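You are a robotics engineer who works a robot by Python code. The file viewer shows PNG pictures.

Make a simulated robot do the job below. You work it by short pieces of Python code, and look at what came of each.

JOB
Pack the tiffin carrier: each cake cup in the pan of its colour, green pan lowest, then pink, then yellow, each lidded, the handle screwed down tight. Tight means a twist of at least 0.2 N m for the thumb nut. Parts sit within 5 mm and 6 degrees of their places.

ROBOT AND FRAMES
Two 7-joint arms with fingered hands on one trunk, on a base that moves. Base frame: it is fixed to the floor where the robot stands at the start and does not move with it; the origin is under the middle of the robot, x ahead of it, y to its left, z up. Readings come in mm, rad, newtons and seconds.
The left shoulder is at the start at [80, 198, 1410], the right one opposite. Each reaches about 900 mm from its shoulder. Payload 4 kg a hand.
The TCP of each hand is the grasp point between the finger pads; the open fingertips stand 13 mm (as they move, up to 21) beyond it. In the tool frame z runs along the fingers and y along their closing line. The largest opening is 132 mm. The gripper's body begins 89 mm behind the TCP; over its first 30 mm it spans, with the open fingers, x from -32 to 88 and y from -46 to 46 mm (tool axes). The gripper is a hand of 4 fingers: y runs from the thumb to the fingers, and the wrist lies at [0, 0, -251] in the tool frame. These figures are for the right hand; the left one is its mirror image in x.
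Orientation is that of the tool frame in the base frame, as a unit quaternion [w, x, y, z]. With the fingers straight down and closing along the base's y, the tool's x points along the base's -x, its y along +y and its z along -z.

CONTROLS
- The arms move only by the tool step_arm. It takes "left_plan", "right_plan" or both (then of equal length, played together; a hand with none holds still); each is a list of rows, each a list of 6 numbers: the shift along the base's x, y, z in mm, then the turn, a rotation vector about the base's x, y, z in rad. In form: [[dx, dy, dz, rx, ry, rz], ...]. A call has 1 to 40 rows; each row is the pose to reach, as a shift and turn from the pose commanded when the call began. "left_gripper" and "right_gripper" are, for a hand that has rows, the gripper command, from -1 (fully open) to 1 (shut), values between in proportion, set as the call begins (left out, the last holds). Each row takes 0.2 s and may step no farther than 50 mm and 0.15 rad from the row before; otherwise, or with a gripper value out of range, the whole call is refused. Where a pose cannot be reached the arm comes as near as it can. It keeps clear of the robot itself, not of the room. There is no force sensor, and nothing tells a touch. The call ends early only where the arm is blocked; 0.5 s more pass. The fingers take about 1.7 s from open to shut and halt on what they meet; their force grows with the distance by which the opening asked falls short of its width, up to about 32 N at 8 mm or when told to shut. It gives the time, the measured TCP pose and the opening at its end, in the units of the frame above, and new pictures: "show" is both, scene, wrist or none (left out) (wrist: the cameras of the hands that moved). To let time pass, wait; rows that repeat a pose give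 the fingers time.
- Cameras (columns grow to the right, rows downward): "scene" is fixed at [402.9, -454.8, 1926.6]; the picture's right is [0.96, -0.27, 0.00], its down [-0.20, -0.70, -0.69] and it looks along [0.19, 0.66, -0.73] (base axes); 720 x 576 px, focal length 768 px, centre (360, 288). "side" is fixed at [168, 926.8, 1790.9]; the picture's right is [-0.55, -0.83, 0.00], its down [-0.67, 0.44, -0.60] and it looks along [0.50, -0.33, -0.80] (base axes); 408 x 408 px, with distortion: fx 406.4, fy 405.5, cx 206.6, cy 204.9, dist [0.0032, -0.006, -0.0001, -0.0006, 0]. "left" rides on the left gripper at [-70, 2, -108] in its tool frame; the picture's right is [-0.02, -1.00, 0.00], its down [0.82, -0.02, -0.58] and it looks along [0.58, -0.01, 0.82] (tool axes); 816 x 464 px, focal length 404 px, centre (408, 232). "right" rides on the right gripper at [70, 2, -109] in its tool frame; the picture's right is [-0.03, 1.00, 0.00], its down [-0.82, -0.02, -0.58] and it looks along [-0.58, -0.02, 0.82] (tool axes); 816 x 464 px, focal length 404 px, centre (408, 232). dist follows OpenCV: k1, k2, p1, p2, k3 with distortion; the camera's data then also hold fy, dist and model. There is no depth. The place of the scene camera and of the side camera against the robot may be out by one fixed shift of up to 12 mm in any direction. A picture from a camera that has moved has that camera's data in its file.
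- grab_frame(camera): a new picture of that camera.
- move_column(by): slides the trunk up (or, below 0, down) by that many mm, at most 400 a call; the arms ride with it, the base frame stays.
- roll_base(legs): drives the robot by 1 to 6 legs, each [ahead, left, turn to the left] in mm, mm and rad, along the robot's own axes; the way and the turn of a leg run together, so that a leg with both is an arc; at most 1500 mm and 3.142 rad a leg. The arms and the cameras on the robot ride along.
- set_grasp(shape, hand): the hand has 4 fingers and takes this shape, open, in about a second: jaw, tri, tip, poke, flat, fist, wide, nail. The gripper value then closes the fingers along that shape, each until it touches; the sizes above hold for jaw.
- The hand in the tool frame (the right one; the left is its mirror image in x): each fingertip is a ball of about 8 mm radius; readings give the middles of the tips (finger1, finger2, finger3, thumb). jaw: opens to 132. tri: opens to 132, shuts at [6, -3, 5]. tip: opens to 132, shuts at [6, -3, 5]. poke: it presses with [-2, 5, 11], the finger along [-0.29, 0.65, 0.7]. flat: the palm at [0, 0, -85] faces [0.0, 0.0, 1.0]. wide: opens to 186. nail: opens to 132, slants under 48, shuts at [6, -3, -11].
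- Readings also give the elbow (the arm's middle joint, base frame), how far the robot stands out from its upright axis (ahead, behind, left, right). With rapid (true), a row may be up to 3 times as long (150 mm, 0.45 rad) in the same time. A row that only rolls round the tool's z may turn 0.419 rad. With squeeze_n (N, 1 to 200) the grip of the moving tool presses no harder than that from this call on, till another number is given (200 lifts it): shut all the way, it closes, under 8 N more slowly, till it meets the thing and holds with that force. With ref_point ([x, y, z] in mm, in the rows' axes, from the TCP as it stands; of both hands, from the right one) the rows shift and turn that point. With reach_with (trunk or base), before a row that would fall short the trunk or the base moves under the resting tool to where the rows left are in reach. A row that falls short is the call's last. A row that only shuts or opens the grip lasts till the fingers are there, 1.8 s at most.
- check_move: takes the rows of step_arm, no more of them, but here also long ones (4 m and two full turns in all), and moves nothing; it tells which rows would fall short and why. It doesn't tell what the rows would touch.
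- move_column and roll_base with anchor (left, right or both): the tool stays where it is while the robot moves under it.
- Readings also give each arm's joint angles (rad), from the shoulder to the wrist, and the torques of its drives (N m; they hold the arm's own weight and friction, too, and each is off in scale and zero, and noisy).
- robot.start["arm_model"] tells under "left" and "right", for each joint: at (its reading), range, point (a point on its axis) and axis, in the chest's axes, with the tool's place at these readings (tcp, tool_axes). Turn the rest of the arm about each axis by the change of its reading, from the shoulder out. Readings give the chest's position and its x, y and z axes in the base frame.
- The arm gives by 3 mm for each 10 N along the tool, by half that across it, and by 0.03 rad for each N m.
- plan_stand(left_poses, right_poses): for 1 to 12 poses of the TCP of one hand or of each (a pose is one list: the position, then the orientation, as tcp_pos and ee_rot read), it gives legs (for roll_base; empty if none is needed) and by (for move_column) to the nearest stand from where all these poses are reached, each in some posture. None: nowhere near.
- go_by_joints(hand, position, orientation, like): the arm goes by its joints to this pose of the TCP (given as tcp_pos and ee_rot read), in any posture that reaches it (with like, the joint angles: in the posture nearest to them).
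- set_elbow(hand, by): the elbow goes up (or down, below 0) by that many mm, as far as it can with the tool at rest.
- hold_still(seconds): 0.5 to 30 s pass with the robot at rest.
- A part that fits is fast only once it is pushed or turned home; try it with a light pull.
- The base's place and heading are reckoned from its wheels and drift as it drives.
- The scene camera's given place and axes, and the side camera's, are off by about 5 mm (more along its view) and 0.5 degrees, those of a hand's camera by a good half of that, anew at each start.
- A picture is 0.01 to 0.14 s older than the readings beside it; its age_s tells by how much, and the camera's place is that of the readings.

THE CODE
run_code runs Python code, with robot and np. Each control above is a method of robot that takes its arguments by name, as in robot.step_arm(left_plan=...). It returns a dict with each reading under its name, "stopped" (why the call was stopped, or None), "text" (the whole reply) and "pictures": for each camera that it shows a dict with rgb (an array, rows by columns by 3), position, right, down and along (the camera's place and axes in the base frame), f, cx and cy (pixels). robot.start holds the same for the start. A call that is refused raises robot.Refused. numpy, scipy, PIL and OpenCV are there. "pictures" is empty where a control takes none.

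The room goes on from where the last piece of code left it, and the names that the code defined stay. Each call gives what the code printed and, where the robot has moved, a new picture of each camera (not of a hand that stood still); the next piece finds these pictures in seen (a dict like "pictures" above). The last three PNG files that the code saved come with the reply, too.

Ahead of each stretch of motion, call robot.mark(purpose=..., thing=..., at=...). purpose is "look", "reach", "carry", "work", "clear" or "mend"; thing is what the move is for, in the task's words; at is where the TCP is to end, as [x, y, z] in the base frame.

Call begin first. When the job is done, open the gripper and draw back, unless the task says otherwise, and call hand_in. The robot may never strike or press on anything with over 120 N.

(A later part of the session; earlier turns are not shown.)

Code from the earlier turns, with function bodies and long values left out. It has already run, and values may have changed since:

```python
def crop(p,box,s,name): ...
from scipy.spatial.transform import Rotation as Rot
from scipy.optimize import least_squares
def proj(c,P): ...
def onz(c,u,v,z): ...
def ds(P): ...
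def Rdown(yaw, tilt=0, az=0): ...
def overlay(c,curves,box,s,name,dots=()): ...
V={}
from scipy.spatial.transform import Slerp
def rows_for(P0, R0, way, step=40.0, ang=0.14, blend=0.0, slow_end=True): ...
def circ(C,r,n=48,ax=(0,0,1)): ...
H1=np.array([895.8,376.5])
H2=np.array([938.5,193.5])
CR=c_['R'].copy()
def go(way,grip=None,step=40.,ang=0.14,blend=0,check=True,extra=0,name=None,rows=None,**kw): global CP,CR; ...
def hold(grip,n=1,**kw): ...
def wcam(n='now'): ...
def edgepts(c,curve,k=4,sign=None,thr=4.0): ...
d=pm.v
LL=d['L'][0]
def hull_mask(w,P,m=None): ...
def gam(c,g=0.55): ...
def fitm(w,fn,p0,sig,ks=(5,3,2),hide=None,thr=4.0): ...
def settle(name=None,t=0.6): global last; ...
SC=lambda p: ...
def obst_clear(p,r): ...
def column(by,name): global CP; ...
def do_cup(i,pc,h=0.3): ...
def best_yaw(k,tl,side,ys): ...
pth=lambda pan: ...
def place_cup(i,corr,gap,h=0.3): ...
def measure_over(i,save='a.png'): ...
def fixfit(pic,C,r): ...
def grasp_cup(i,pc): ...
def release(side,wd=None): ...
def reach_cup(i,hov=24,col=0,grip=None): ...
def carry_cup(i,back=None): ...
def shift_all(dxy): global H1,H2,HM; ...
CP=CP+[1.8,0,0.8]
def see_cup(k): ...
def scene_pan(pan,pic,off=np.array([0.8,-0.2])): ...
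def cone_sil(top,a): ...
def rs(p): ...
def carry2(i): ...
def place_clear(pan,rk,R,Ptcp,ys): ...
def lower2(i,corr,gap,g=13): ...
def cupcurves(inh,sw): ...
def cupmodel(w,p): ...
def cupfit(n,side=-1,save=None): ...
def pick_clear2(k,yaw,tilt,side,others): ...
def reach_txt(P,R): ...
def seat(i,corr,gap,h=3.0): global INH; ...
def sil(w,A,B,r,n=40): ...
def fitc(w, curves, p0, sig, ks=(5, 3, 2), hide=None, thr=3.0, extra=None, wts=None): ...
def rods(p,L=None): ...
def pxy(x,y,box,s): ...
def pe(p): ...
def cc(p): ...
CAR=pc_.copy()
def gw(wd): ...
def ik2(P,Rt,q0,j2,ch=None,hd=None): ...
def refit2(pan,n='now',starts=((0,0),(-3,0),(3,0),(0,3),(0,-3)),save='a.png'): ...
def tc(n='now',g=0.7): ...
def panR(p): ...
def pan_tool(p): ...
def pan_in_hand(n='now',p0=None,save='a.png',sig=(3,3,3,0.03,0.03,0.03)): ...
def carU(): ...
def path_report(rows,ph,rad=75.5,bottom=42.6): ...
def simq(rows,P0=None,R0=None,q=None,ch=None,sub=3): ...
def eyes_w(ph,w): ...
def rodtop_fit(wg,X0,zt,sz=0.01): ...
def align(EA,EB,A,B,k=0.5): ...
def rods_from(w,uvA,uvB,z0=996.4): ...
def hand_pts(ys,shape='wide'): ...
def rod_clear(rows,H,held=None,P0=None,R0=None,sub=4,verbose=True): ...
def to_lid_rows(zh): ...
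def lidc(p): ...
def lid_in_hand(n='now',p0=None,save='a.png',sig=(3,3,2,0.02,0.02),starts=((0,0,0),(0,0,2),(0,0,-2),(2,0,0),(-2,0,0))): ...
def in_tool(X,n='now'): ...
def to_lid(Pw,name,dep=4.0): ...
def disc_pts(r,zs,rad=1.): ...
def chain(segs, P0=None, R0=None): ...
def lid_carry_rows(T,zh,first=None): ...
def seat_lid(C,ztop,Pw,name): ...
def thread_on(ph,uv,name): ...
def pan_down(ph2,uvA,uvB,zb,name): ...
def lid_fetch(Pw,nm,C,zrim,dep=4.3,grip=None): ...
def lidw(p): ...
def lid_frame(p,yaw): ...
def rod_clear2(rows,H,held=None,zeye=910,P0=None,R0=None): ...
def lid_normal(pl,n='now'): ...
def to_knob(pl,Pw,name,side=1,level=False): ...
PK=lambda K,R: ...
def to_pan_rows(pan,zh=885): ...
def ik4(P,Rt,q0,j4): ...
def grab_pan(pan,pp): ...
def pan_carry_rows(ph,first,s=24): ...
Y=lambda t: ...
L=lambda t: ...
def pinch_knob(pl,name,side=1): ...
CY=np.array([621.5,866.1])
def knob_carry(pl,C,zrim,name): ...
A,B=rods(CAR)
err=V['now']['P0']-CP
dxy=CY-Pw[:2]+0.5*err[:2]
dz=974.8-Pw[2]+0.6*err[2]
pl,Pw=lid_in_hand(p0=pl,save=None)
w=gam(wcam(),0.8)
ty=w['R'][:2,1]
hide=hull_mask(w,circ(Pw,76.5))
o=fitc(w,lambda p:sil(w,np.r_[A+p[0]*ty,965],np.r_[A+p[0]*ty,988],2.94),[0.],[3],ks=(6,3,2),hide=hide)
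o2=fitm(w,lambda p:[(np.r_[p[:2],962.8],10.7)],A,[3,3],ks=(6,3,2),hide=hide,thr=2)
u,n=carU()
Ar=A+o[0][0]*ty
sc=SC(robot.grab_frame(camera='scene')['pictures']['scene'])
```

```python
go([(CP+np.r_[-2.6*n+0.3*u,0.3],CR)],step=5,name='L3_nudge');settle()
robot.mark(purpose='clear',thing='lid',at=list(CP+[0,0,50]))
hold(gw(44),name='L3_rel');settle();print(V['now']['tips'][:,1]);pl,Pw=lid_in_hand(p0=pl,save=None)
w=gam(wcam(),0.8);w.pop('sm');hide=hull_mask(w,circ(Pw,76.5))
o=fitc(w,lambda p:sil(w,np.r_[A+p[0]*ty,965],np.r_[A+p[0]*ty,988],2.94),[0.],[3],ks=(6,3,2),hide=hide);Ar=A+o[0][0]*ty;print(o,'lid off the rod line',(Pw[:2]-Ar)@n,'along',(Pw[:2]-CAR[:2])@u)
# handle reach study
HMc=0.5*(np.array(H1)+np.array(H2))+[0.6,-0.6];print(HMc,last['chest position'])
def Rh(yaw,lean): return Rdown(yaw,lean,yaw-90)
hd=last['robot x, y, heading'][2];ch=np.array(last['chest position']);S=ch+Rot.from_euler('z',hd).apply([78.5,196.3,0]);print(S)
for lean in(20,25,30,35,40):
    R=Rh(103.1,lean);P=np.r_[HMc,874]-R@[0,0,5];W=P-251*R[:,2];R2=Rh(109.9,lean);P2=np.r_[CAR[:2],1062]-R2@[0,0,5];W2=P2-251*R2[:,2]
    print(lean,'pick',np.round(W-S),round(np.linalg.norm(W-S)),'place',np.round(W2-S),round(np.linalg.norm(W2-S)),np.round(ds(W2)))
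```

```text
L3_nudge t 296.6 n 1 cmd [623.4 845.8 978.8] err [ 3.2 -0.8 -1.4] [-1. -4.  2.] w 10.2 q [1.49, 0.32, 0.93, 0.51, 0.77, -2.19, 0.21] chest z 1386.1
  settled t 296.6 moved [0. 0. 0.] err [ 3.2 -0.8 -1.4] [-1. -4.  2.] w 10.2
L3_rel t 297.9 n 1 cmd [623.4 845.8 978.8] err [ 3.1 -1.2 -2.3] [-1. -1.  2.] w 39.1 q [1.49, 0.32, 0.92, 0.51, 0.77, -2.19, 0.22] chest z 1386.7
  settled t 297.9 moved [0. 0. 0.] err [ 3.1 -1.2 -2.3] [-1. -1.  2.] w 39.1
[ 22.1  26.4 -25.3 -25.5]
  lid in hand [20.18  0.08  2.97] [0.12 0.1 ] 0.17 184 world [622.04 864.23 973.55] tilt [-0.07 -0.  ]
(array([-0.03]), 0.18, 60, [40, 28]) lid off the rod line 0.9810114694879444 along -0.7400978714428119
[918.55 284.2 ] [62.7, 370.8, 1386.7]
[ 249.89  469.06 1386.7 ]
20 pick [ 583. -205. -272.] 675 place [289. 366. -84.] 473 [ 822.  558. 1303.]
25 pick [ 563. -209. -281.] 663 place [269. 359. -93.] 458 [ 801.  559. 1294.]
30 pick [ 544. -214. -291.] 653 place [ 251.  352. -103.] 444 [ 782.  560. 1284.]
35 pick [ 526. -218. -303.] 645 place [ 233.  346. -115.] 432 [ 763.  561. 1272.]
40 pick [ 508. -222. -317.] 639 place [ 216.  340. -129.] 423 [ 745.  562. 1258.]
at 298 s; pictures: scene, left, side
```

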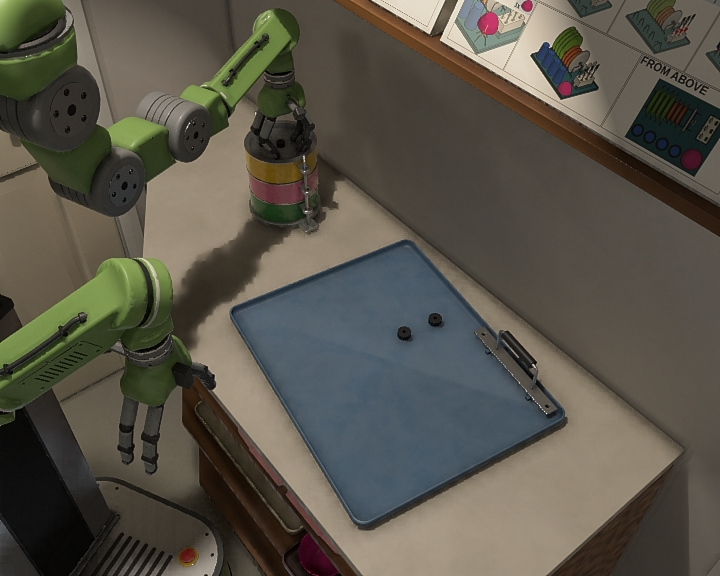

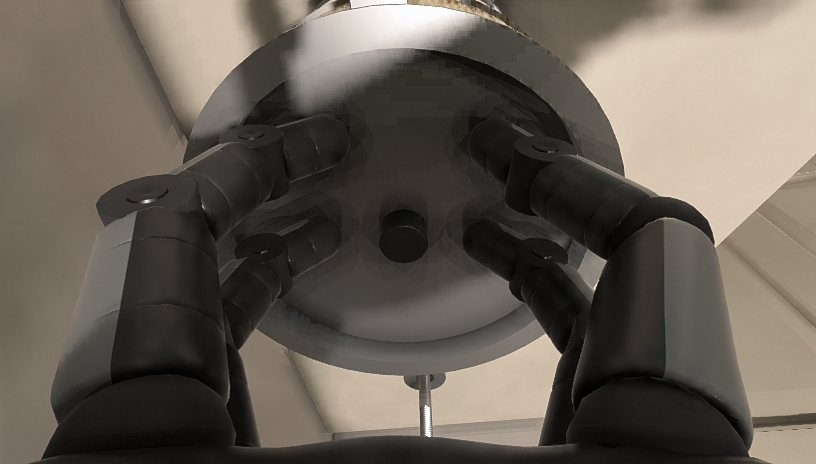

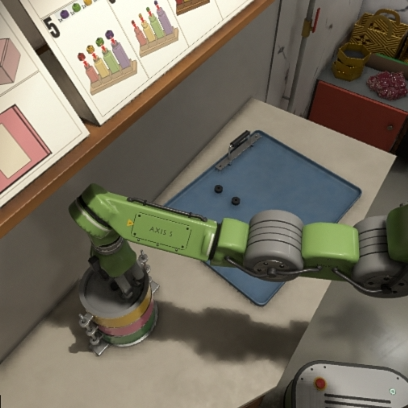

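```python
RHp=Rh(103.1,30);G=np.r_[HMc,874.];Pg=G-RHp@[0,0,5];Phv=Pg-38*RHp[:,2];DC=-92.
Pup=Phv-[0,0,DC];print(Pup)
Rm=Slerp([0,1],Rot.from_matrix([CR,RHp]));Rt=lambda t:Rm(t).as_matrix()
way=[(CP+[0,0,40],CR),(CP+[10,-18,54],CR),(np.array([690,730,1032.]),Rt(0.03)),(np.array([810,520,1020.]),Rt(0.5)),(Pup,RHp)]
rows=rows_for(CP,CR,way,step=46,blend=12);m=rod_clear(rows,hand_pts([30]*4,'jaw'));qq=simq(rows);print(qq[::2]);print(robot.check_move(left_plan=rows)['text'][:230])
```

```text
[ 897.61  279.33 1003.24]
  rod clearance [48, 38, 30, 25, 35, 70, 112, 155, 198, 242, 286, 330, 373, 417, 461, 498]
[[ 1.49  0.33  0.99  0.48  0.82 -2.27  0.27]
 [ 1.35  0.25  1.16  0.45  0.88 -2.35  0.46]
 [ 1.18  0.17  1.22  0.48  0.85 -2.3   0.6 ]
 [ 1.    0.12  1.21  0.55  0.77 -2.17  0.69]
 [ 0.83  0.14  1.15  0.59  0.65 -2.02  0.77]
 [ 0.66  0.2   1.05  0.59  0.51 -1.87  0.86]
 [ 0.49  0.32  0.92  0.56  0.34 -1.71  0.96]
 [ 0.34  0.55  0.69  0.46  0.16 -1.52  1.07]]
every row is in reach
left fingertips at the last pose, as now bent (base frame): [[924.0, 265.0, 1009.0], [919.0, 301.0, 1011.0], [876.0, 291.0, 986.0], [884.0, 255.0, 986.0]]
at 298 s; pictures: scene, side
```

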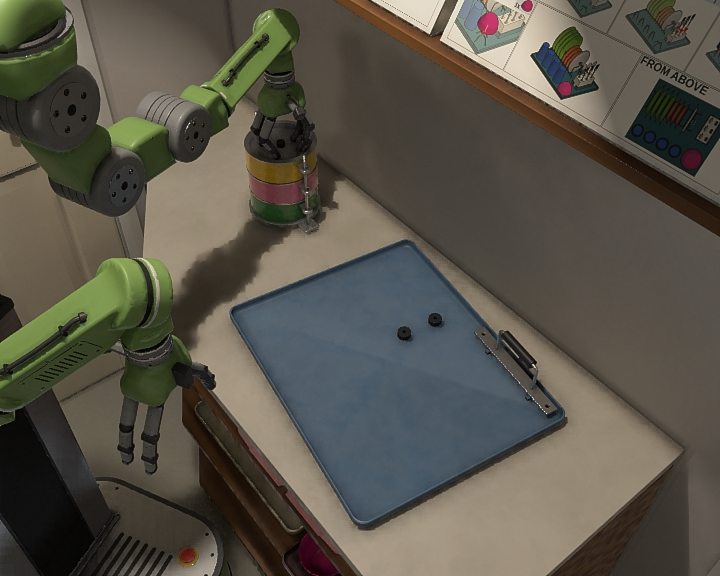

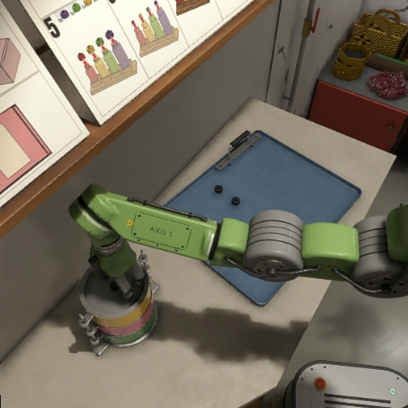

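```python
robot.mark(purpose='reach',thing='handle',at=list(Pg))
go(None,rows=rows,grip=gw(52),name='H_up');settle()
column(DC,'H_hov');w=wcam()
def handle_pts(p):
    # p: x,y,z of bar top centre, direction
    u_=np.array([np.cos(p[3]),np.sin(p[3]),0]);n_=np.array([np.sin(p[3]),-np.cos(p[3]),0]);C=np.array(p[:3]);return C,u_,n_
C_,u_,n_=handle_pts(np.r_[HMc,818.8,np.radians(103.1)]);ln=lambda a,b,N=40:a+np.linspace(0,1,N)[:,None]*(b-a)
cv=[(ln(C_-110*u_+s*11.5*n_,C_+110*u_+s*11.5*n_),(255,0,0)) for s in(1,-1)]+[(circ(C_+LL*u_,4),(255,0,0))]+[(c_,(0,255,0)) for c_ in sil(w,C_-40*u_+[0,0,55.2],C_+40*u_+[0,0,55.2],8.5)]
overlay(gam(w,0.7),cv,(0,0,816,464),2,'a.png')
```

```text
H_up t 301.6 n 16 cmd [ 897.6  279.3 1003.2] err [-1.1 -2.6 -2.7] [ 0.  4. -3.] w 51.7 q [0.3, 0.56, 0.71, 0.42, 0.12, -1.5, 1.09] chest z 1380.1
  settled t 301.6 moved [0. 0. 0.] err [-1.1 -2.6 -2.7] [ 0.  4. -3.] w 51.7
H_hov [896.35 276.66 909.12] 102.8 [0.3, 0.56, 0.68, 0.44, 0.13, -1.5, 1.09] [63.0, 368.8, 1291.7] [486.7, 369.7, 1128.4]
  column -92.0 moved [ -0.19  -0.11 -91.37]
at 303 s; pictures: scene, right, left, side, a.png
```

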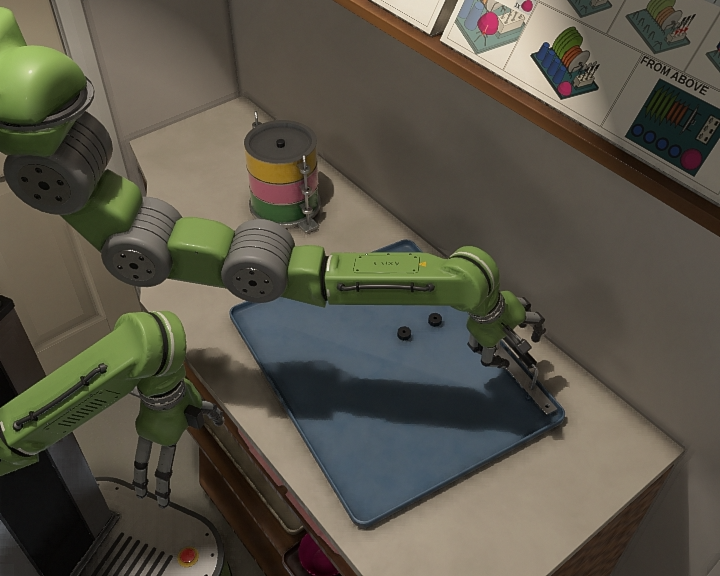

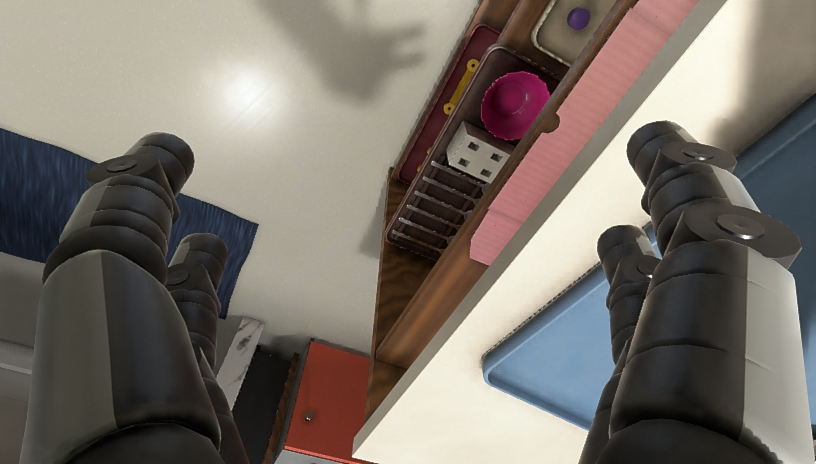

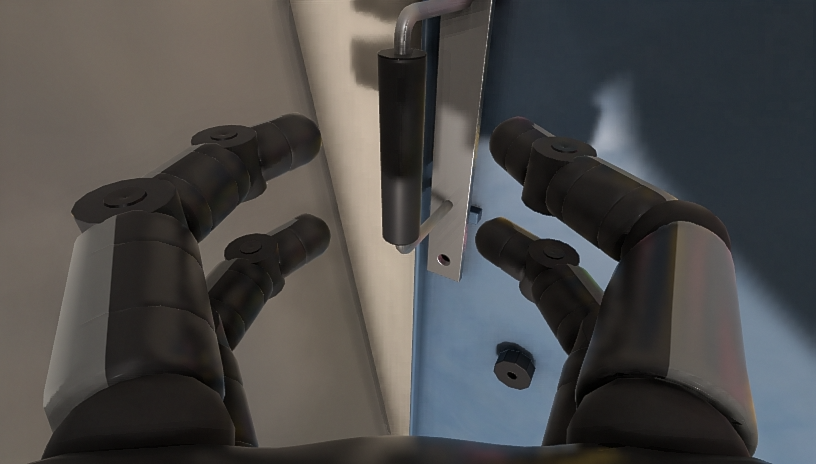

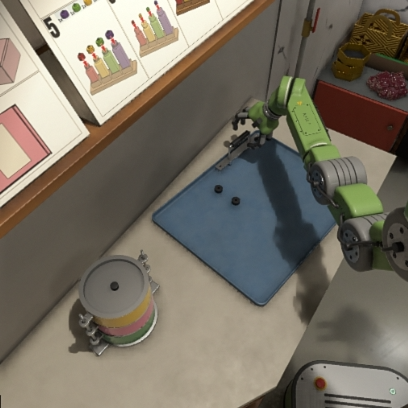

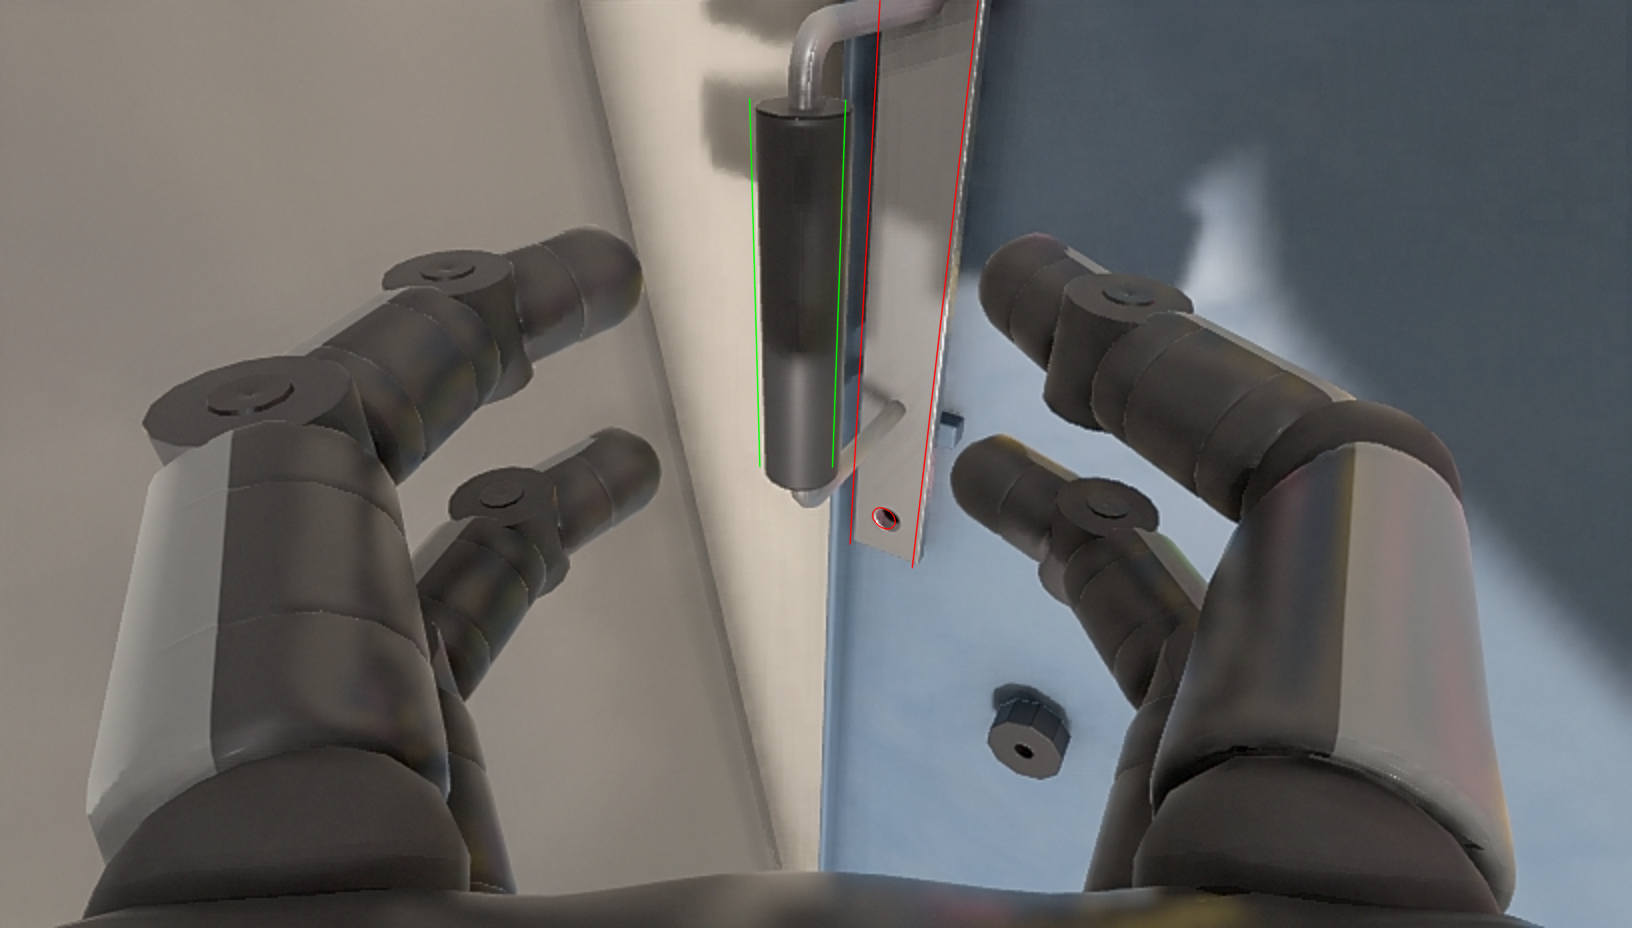

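```python
HD_=dict(hw=11.8,rh=4.3,end=109.,gh=55.2,gr=8.5,gl=40.,pp=52.,pr=3.,th=5.)
def hcurves(w,C,Rm,D,near=-70):
    u_,n_,z_=Rm[:,0],-Rm[:,1],Rm[:,2];G_=C+D['gh']*z_
    o=[ln(C+near*u_+D['hw']*n_,C+(D['end']-3)*u_+D['hw']*n_,50),ln(C+near*u_-D['hw']*n_,C+(D['end']-3)*u_-D['hw']*n_,50)]
    o+=[ln(C+D['end']*u_-9*n_,C+D['end']*u_+9*n_,14),circ(C+LL*u_,D['rh'],36,ax=z_)]
    o+=sil(w,G_-37*u_,G_+37*u_,D['gr'],30)
    a=np.radians(np.linspace(-60,60,14));v=w['position']-G_;v-=u_*(v@u_);v/=np.linalg.norm(v);s_=np.cross(u_,v)
    for sg in(1,-1): o.append(G_+sg*D['gl']*u_+D['gr']*(np.cos(a)[:,None]*v+np.sin(a)[:,None]*s_))
    for sg in(1,-1): o+=sil(w,C+sg*D['pp']*u_+6*z_,C+sg*D['pp']*u_+(38 if sg<0 else 26)*z_,D['pr'],14)
    return o
def multifit(ws,curves,p0,sig,ks=(5,3,2,2),thr=2.5):
    p=np.array(p0,float);p0=p.copy();sig=np.array(sig,float)
    for k_ in ks:
        D=[]
        for j,w in enumerate(ws):
            Dj=[]
            for cv_ in curves(p,j):
                e,i=edgepts(w,cv_,k_,thr=thr);q=proj(w,cv_);tg=np.gradient(q,axis=0);nr=np.c_[tg[:,1],-tg[:,0]];nr/=np.linalg.norm(nr,axis=1)[:,None];Dj.append((e,i,nr))
            D.append(Dj)
        def res(p): return np.concatenate([((proj(w,cv_[i])-e)*nr[i]).sum(1) for j,w in enumerate(ws) for cv_,(e,i,nr) in zip(curves(p,j),D[j]) if len(e)])
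        p=least_squares(lambda p:(lambda r:np.r_[np.sign(r)*np.sqrt(np.log1p((r/0.5)**2)),(p-p0)/sig])(res(p)),p).x
    r=res(p);return p,round(float(np.median(abs(r))),2),int((abs(r)<0.7).sum()),len(r)
ws=[]
for nme in('H_hov','H_up'):
    w=gam(wcam(nme),0.7);w.pop('sm');ws.append(w)
keys=['hw','rh','end','gh','gr','gl','pp','pr']
def hc(p,j):
    D=dict(zip(keys,p[4:12]));C=p[:3]+(p[12:15] if j else 0);return hcurves(ws[j],C,Rot.from_euler('z',p[3]).as_matrix(),D)
p0=np.r_[HMc+[-0.8,0],818.8,np.radians(103.1),[HD_[k] for k in keys],0,0,0]
p,r_,n1,n2=multifit(ws,hc,p0,[3,3,0.8,0.02,1,1,3,2,0.5,2,2,0.5,0.6,0.6,0.6]);print(p[:3],np.degrees(p[3]),dict(zip(keys,np.round(p[4:12],2))),p[12:],r_,n1,n2)
overlay(ws[0],[(c_,(255,0,0)) for c_ in hc(p,0)],(350,0,520,300),4,'a.png');overlay(ws[0],[(c_,(255,0,0)) for c_ in hc(p,0)],(415,235,475,290),14,'b.png');overlay(ws[1],[(c_,(255,0,0)) for c_ in hc(p,1)],(400,0,600,220),5,'c.png')
```

```text
[917.44 284.83 817.91] 103.33494708482347 {'hw': np.float64(11.89), 'rh': np.float64(4.09), 'end': np.float64(107.35), 'gh': np.float64(55.44), 'gr': np.float64(8.57), 'gl': np.float64(39.73), 'pp': np.float64(51.62), 'pr': np.float64(2.81)} [-0.25  0.67  0.28] 0.2 401 433
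at 303 s; pictures: a.png, b.png, c.png
```

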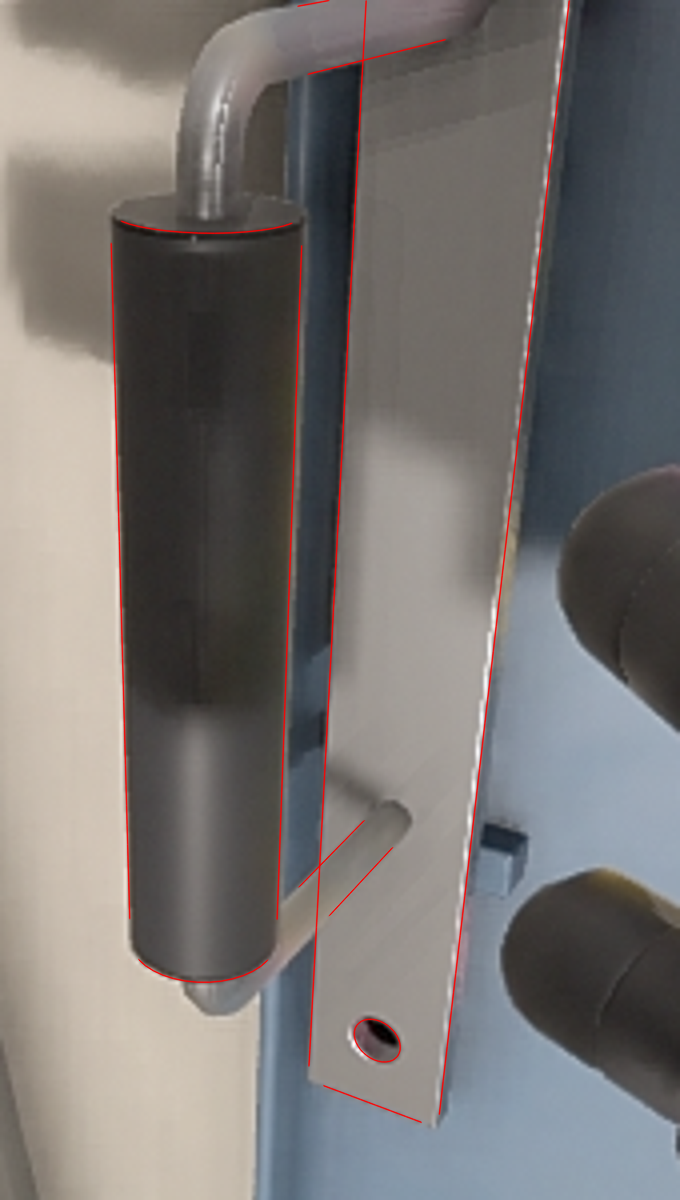

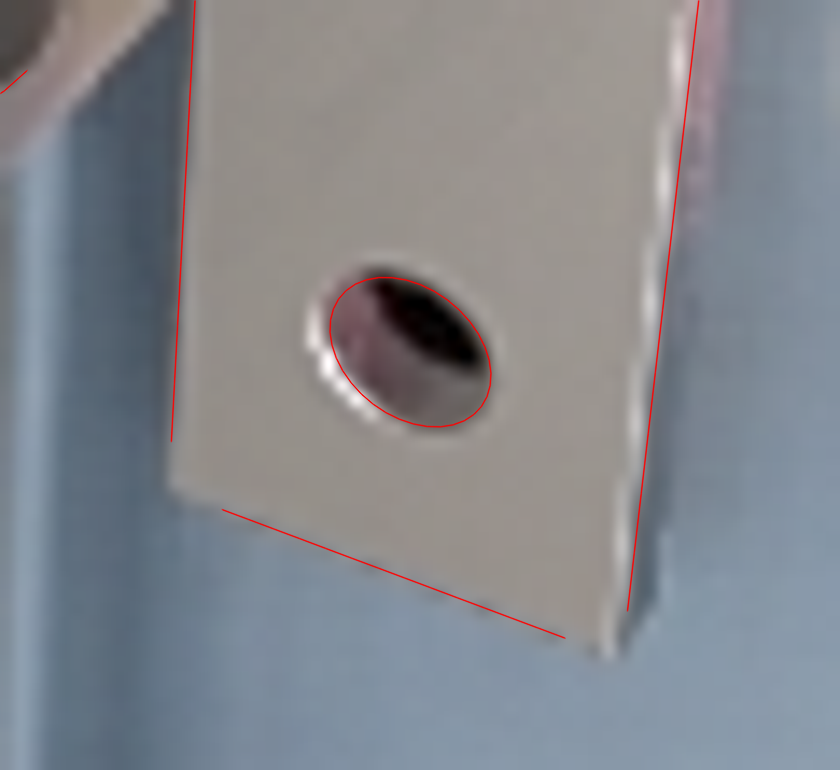

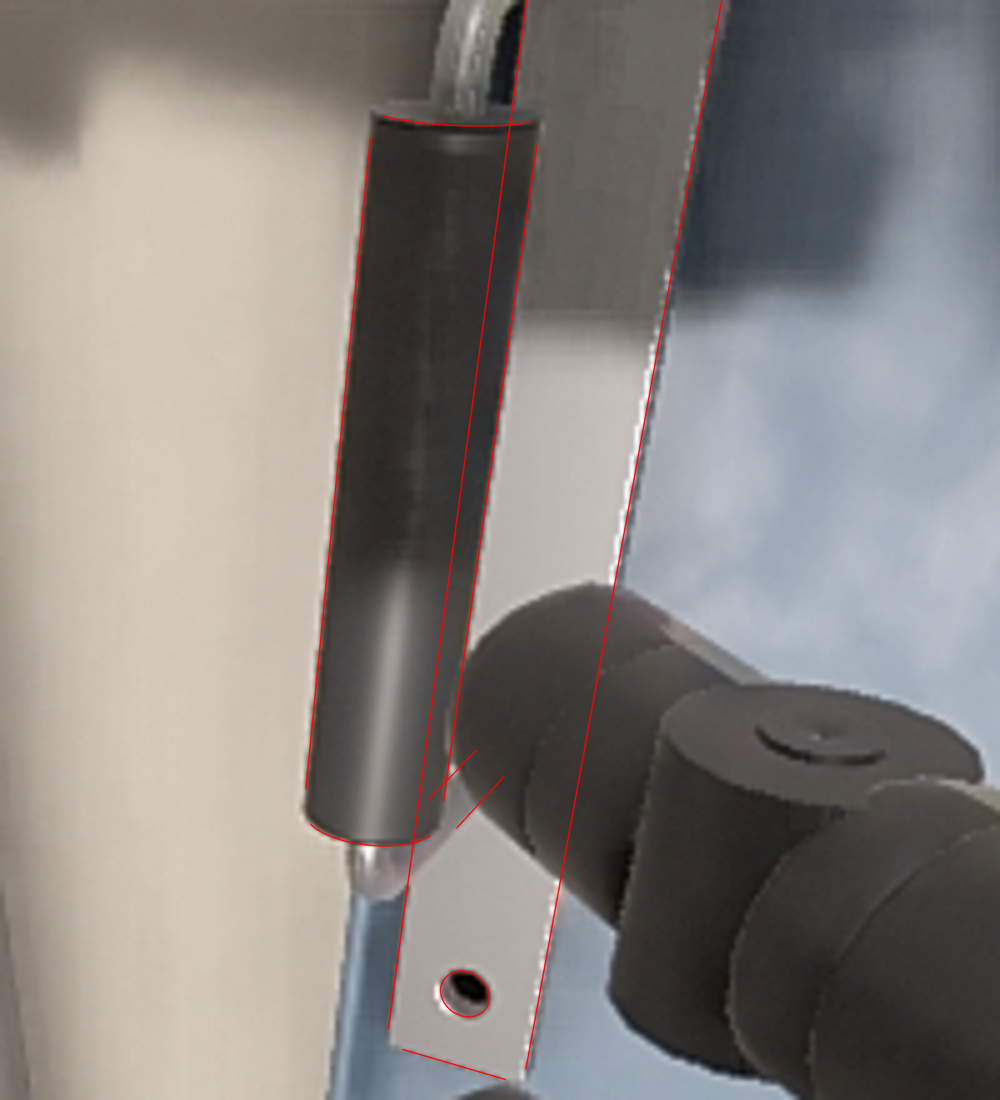

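```python
HD_.update(dict(zip(keys,[float(v) for v in p[4:12]])));HP=p[:4].copy()
def hR(q): return Rot.from_rotvec(q[3:6]).as_matrix()@HR0
def handle_in_hand(n='now',q0=None,save='a.png',sig=(2,2,2,0.04,0.02,0.02)):
    # q: grip centre in the tool frame, small turn from the nominal attitude
    t=tc(n,0.7)
    def cv(q,j=0): Rm=hR(q);return hcurves(t,q[:3]-HD_['gh']*Rm[:,2],Rm,HD_)
    o=[multifit([t],cv,q0+np.r_[s_,0,0,0],sig,ks=(5,3,2,2),thr=2.0) for s_ in((0,0,0),(0,0,1.5),(0,0,-1.5))]
    q,r_,n1,n2=max(o,key=lambda x:x[2]);w=wcam(n);Rm=w['R']@hR(q);Cb=w['P']+w['R']@q[:3]-HD_['gh']*Rm[:,2]
    print('  grip in hand',q[:3],np.round(np.degrees(q[3:]),2),r_,n1,n2,'| bar top',Cb,'dir',round(np.degrees(np.arctan2(Rm[1,0],Rm[0,0])),2),'pitch',round(np.degrees(Rm[2,0]),2),'roll',round(np.degrees(Rm[2,1]),2))
    if save: overlay(t,[(c_,(255,0,0)) for c_ in cv(q)],(300,0,560,400),3,save)
    return q,Cb,Rm
RHp=Rh(np.degrees(HP[3]),30);HR0=RHp.T@Rot.from_euler('z',HP[3]).as_matrix();G=HP[:3]+[0,0,HD_['gh']]
e0=V['H_up']['P0']-V['H_up']['CP']
Pg=G-RHp@[0,0,4.5]+0.3*e0
go([(Pg-14*RHp[:,2],RHp),(Pg,RHp)],step=16,name='H_at');settle()
hq,Cb,HRm=handle_in_hand(q0=np.r_[in_tool(G),0,0,0])
```

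```text
H_at t 304.3 n 4 cmd [914.9 283.5 876.4] err [ 0.4 -0.4 -1. ] [-4. -2.  6.] w 51.7 q [0.32, 0.7, 0.5, 0.37, 0.06, -1.34, 1.07] chest z 1291.6
  settled t 304.3 moved [0. 0. 0.] err [ 0.4 -0.4 -1. ] [-4. -2.  6.] w 51.7
  grip in hand [1.11 1.67 3.61] [0.05 0.05 0.35] 0.17 236 258 | bar top [918.25 284.99 817.67] dir 103.4 pitch -0.02 roll -0.01
at 304 s; pictures: scene, left, side, a.png
```

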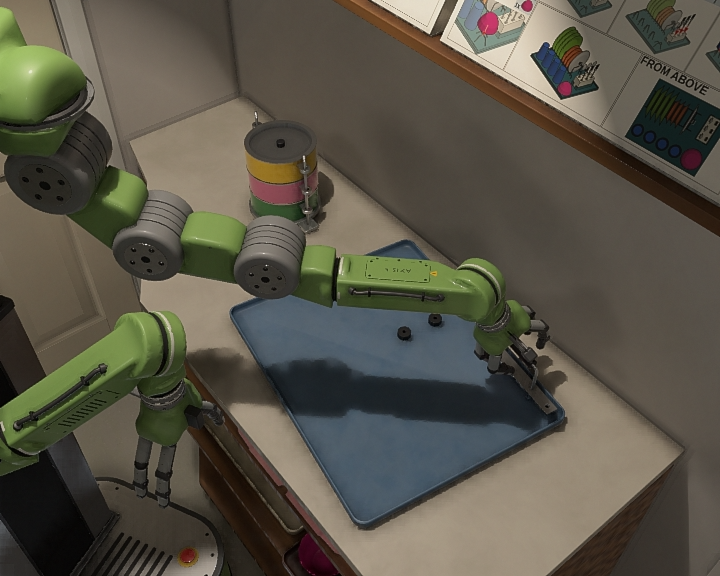

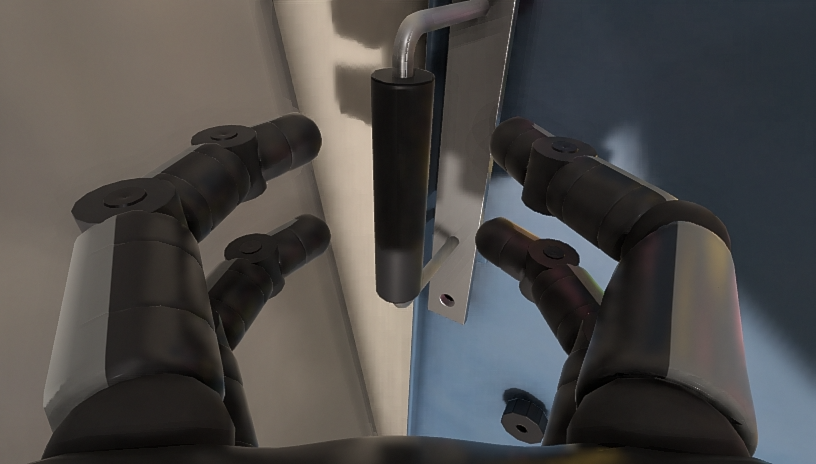

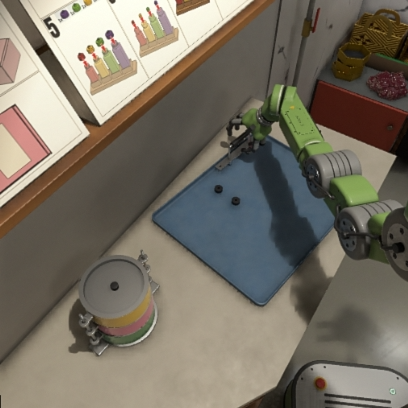

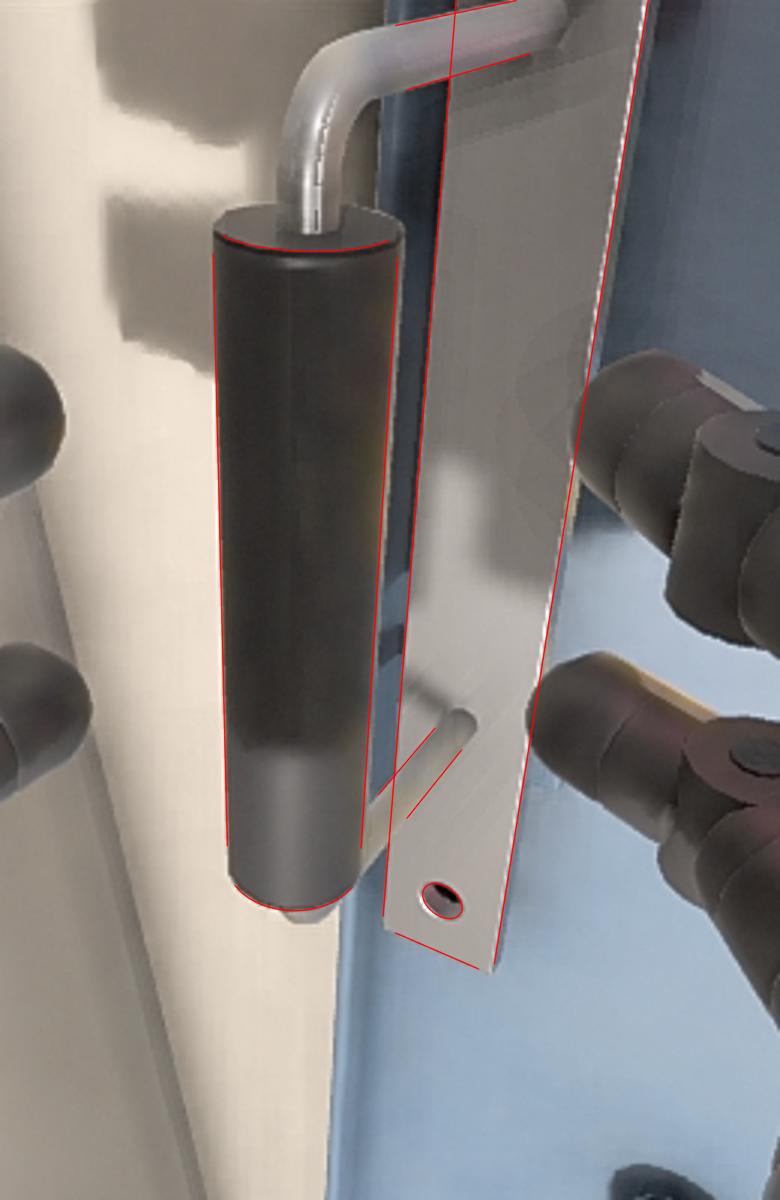

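```python
dv=CR@np.array([0,1.6,-0.5]);go(None,rows=[[float(v) for v in np.r_[dv,0,0,0]]]*6,grip=gw(6),squeeze_n=18,name='H_grip');settle();print(V['now']['tips'])
hq,Cb,HRm=handle_in_hand(q0=hq-[0,1.5,0,0,0,0],save=None)
assert abs(hq[2]-4)<3 and abs(np.degrees(hq[3]))<6
robot.mark(purpose='carry',thing='handle',at=[619.,864.,1040.])
go([(CP+[-1,0,12],CR),(CP+[-10,4,40],CR)],blend=3,step=14,name='H_lift');settle();print(V['now']['tips']);hq,Cb,HRm=handle_in_hand(q0=hq)
```

```text
H_grip t 306.5 n 6 cmd [916.  283.8 877.6] err [ 0.2  0.1 -0.4] [-2. -2.  5.] w 12.5 q [0.33, 0.7, 0.5, 0.37, 0.06, -1.35, 1.06] chest z 1291.1
  settled t 306.5 moved [0. 0. 0.] err [ 0.2  0.1 -0.4] [-2. -2.  5.] w 12.5
[[-17.6  14.    5.5]
 [ 18.3  14.5   4.4]
 [ 18.8 -14.4   3.9]
 [-19.4 -13.5   5. ]]
  grip in hand [0.93 0.8  2.19] [-0.25  0.22 -0.43] 0.2 169 182 | bar top [918.12 285.15 820.3 ] dir 104.12 pitch -0.16 roll -0.36
H_lift t 308.1 n 4 cmd [906.  287.8 917.6] err [-0.2  0.4  0.2] [-2. -2.  5.] w 12.5 q [0.33, 0.58, 0.68, 0.43, 0.13, -1.5, 1.08] chest z 1291.1
  settled t 308.1 moved [0. 0. 0.] err [-0.2  0.4  0.2] [-2. -2.  5.] w 12.5
[[-17.6  14.    5.5]
 [ 18.3  14.5   4.4]
 [ 18.8 -14.4   3.9]
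 [-19.4 -13.5   5. ]]
  grip in hand [0.92 0.75 2.13] [-0.36  0.25 -0.44] 0.21 151 177 | bar top [907.71 289.5  860.95] dir 104.13 pitch -0.13 roll -0.44
at 308 s; pictures: scene, left, side, a.png
```

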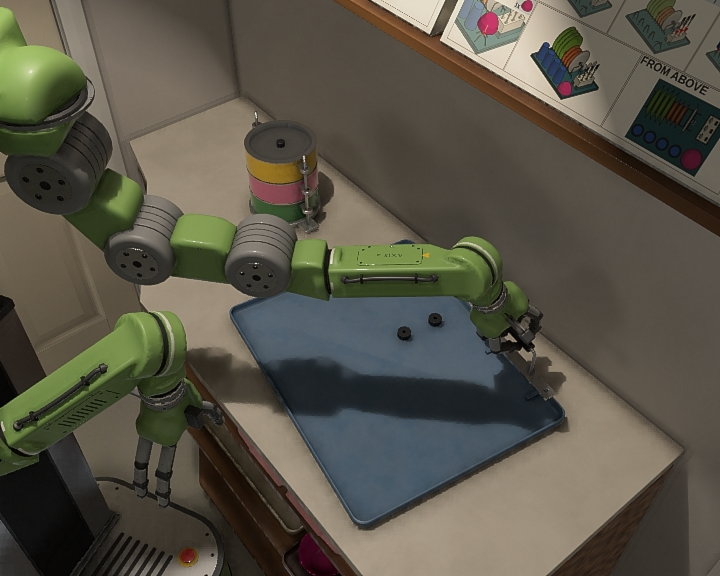

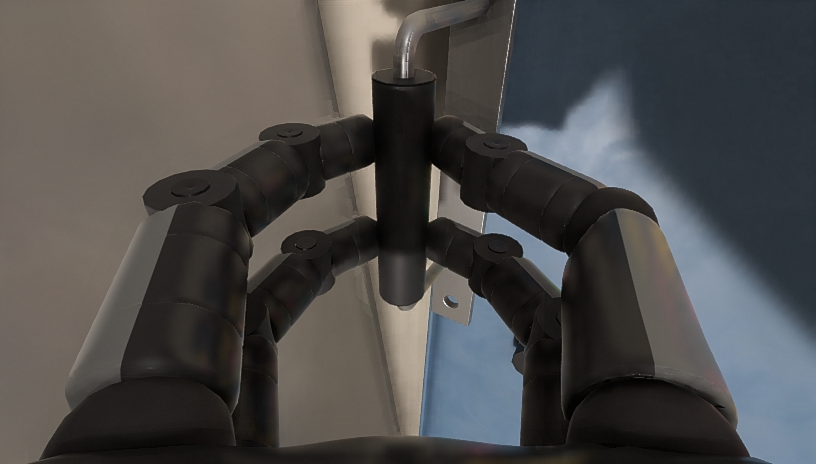

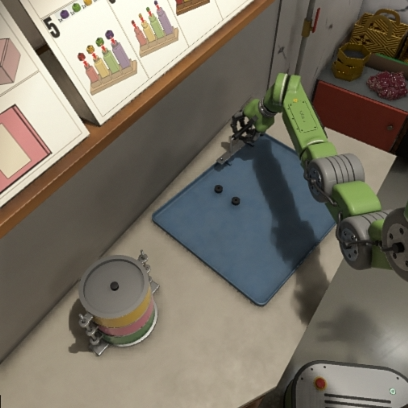

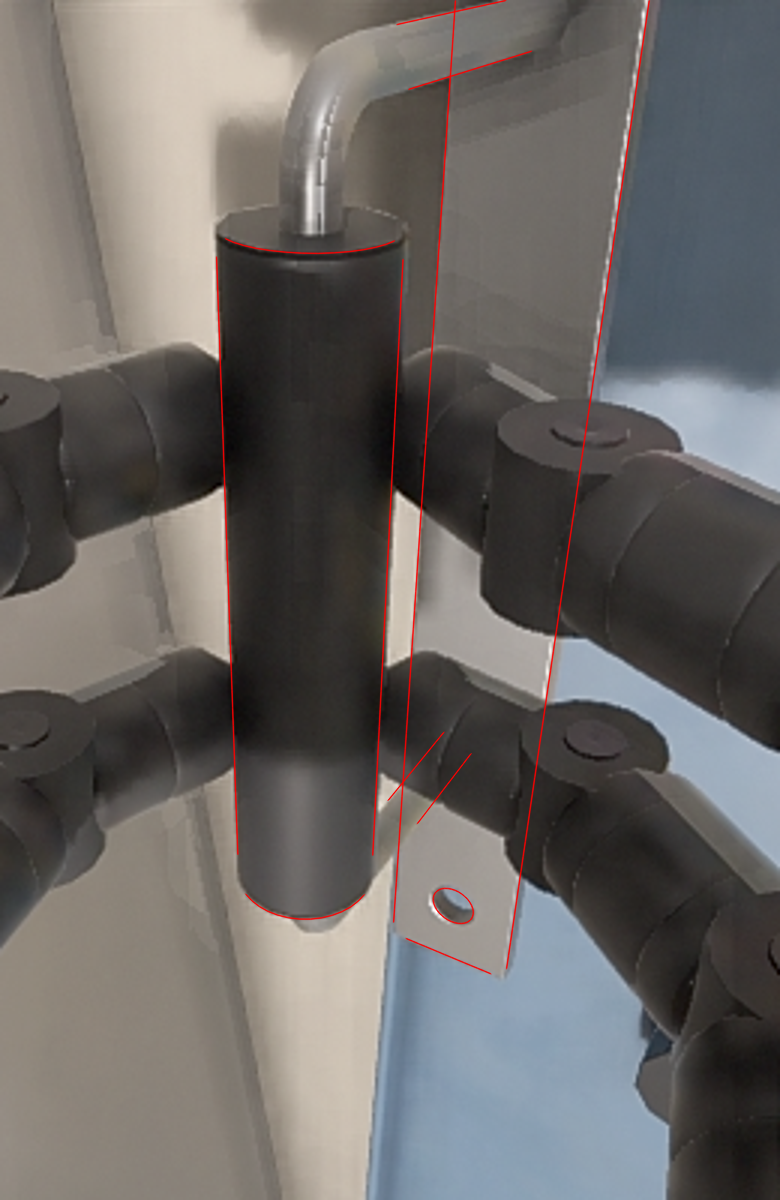

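```python
def handle_pose(hq,Cb,th):
    # TCP pose that puts the bar top's middle at Cb, level, along th
    Rm=Rot.from_euler('z',th).as_matrix();R=Rm@hR(hq).T;return np.array(Cb)+HD_['gh']*Rm[:,2]-R@hq[:3],R
u,n=carU();Ppre,Rpre=handle_pose(hq,np.r_[CAR[:2]-45*u+25*n,1009],CAR[2]);print(Ppre)
def bar_pts(hq):
    Rm=hR(hq);C=hq[:3]-HD_['gh']*Rm[:,2];return np.array([np.r_[C+a*Rm[:,0]+b*Rm[:,1]-2.5*Rm[:,2],2.5] for a in np.arange(-105,106,5) for b in(-9.5,-5,0,5,9.5)])
for dc in(0,45,70):
    P0=CP+[0,0,dc];Rm=Slerp([0,1],Rot.from_matrix([CR,Rpre]));Rt=lambda t:Rm(t).as_matrix()
    way=[(np.array([880,400,1010.]),Rt(0.2)),(np.array([800,610,1075.]),Rt(0.7)),(Ppre+np.r_[-30*u+22*n,12],Rt(1)),(Ppre,Rpre)]
    rows=rows_for(P0,CR,way,step=38,blend=16);qq=simq(rows,P0=P0,ch=np.array(last['chest position'])+[0,0,dc]);i=qq[:,1].argmin();print(dc,qq[i],qq[-1],qq[:,5].min())
rod_clear2(rows,hand_pts([14]*4,'jaw'),bar_pts(hq),zeye=967,P0=P0)
for k,X in(('nut1',d['nut1']),('nut2',d['nut2'])): print(k,np.linalg.norm(X-S[:2]))
```

```text
[ 658.42  829.36 1065.91]
0 [ 1.18 -0.05  1.47  0.82  0.82 -2.16  0.63] [ 1.54 -0.05  1.45  0.82  1.01 -2.19  0.38] -2.1860385267249205
45 [ 1.17 -0.12  1.4   0.89  0.75 -2.04  0.56] [ 1.54 -0.11  1.37  0.89  0.94 -2.07  0.29] -2.069224854782964
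70 [ 1.18 -0.15  1.35  0.92  0.72 -1.97  0.52] [ 1.54 -0.14  1.32  0.92  0.9  -2.    0.24] -2.001739677996942
  clearance [412, 378, 344, 311, 277, 243, 211, 180, 151, 124, 95, 70, 50, 40, 40, 40, 23, 14]
nut1 505.1429120935936
nut2 571.791927739178
at 308 s; pictures: none, as the robot has not moved
```

```python
Rm=Slerp([0,1],Rot.from_matrix([CR,Rpre]));Rt=lambda t:Rm(t).as_matrix()
way=[(np.array([878,400,985.]),Rt(0.2)),(np.array([795,610,1072.]),Rt(0.7)),(Ppre+np.r_[-30*u+22*n,11],Rt(1)),(Ppre,Rpre)]
rows=rows_for(CP,CR,way,step=38,blend=16);m=rod_clear2(rows,hand_pts([14]*4,'jaw'),bar_pts(hq),zeye=967);assert m>10
go(None,rows=rows,name='H_pre');settle(t=0.8);hq,Cb,HRm=handle_in_hand(q0=hq,save=None);w=wcam();A,B=rods(CAR)
print(proj(w,np.array([np.r_[A,996.2],np.r_[B,996.2]])))
overlay(gam(w,0.8),[(circ(np.r_[X,996.2],2.0),(255,0,0)) for X in(A,B)]+[(circ(np.r_[621.8,864.4,974.6],r_),(0,255,0)) for r_ in(75.85,65.75)],(200,0,816,464),2,'a.png')
```

```text
clearance [414, 383, 352, 320, 286, 252, 219, 186, 155, 128, 99, 71, 51, 38, 38, 39, 23, 14]
H_pre t 312.3 n 18 cmd [ 658.4  829.4 1065.9] err [-0.2  0.3 -1.6] [2. 0. 7.] w 12.5 q [1.53, -0.03, 1.45, 0.81, 1.01, -2.19, 0.38] chest z 1283.6
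  settled t 312.3 moved [0. 0. 0.] err [-0.2  0.3 -1.6] [2. 0. 7.] w 12.5
  grip in hand [0.98 0.82 2.35] [-0.55  0.31 -0.61] 0.29 148 175 | bar top [ 659.84  831.37 1007.23] dir 110.49 pitch 0.06 roll -0.19
[[488.4  356.22]
 [560.8   16.33]]
at 312 s; pictures: scene, left, side, a.png
```

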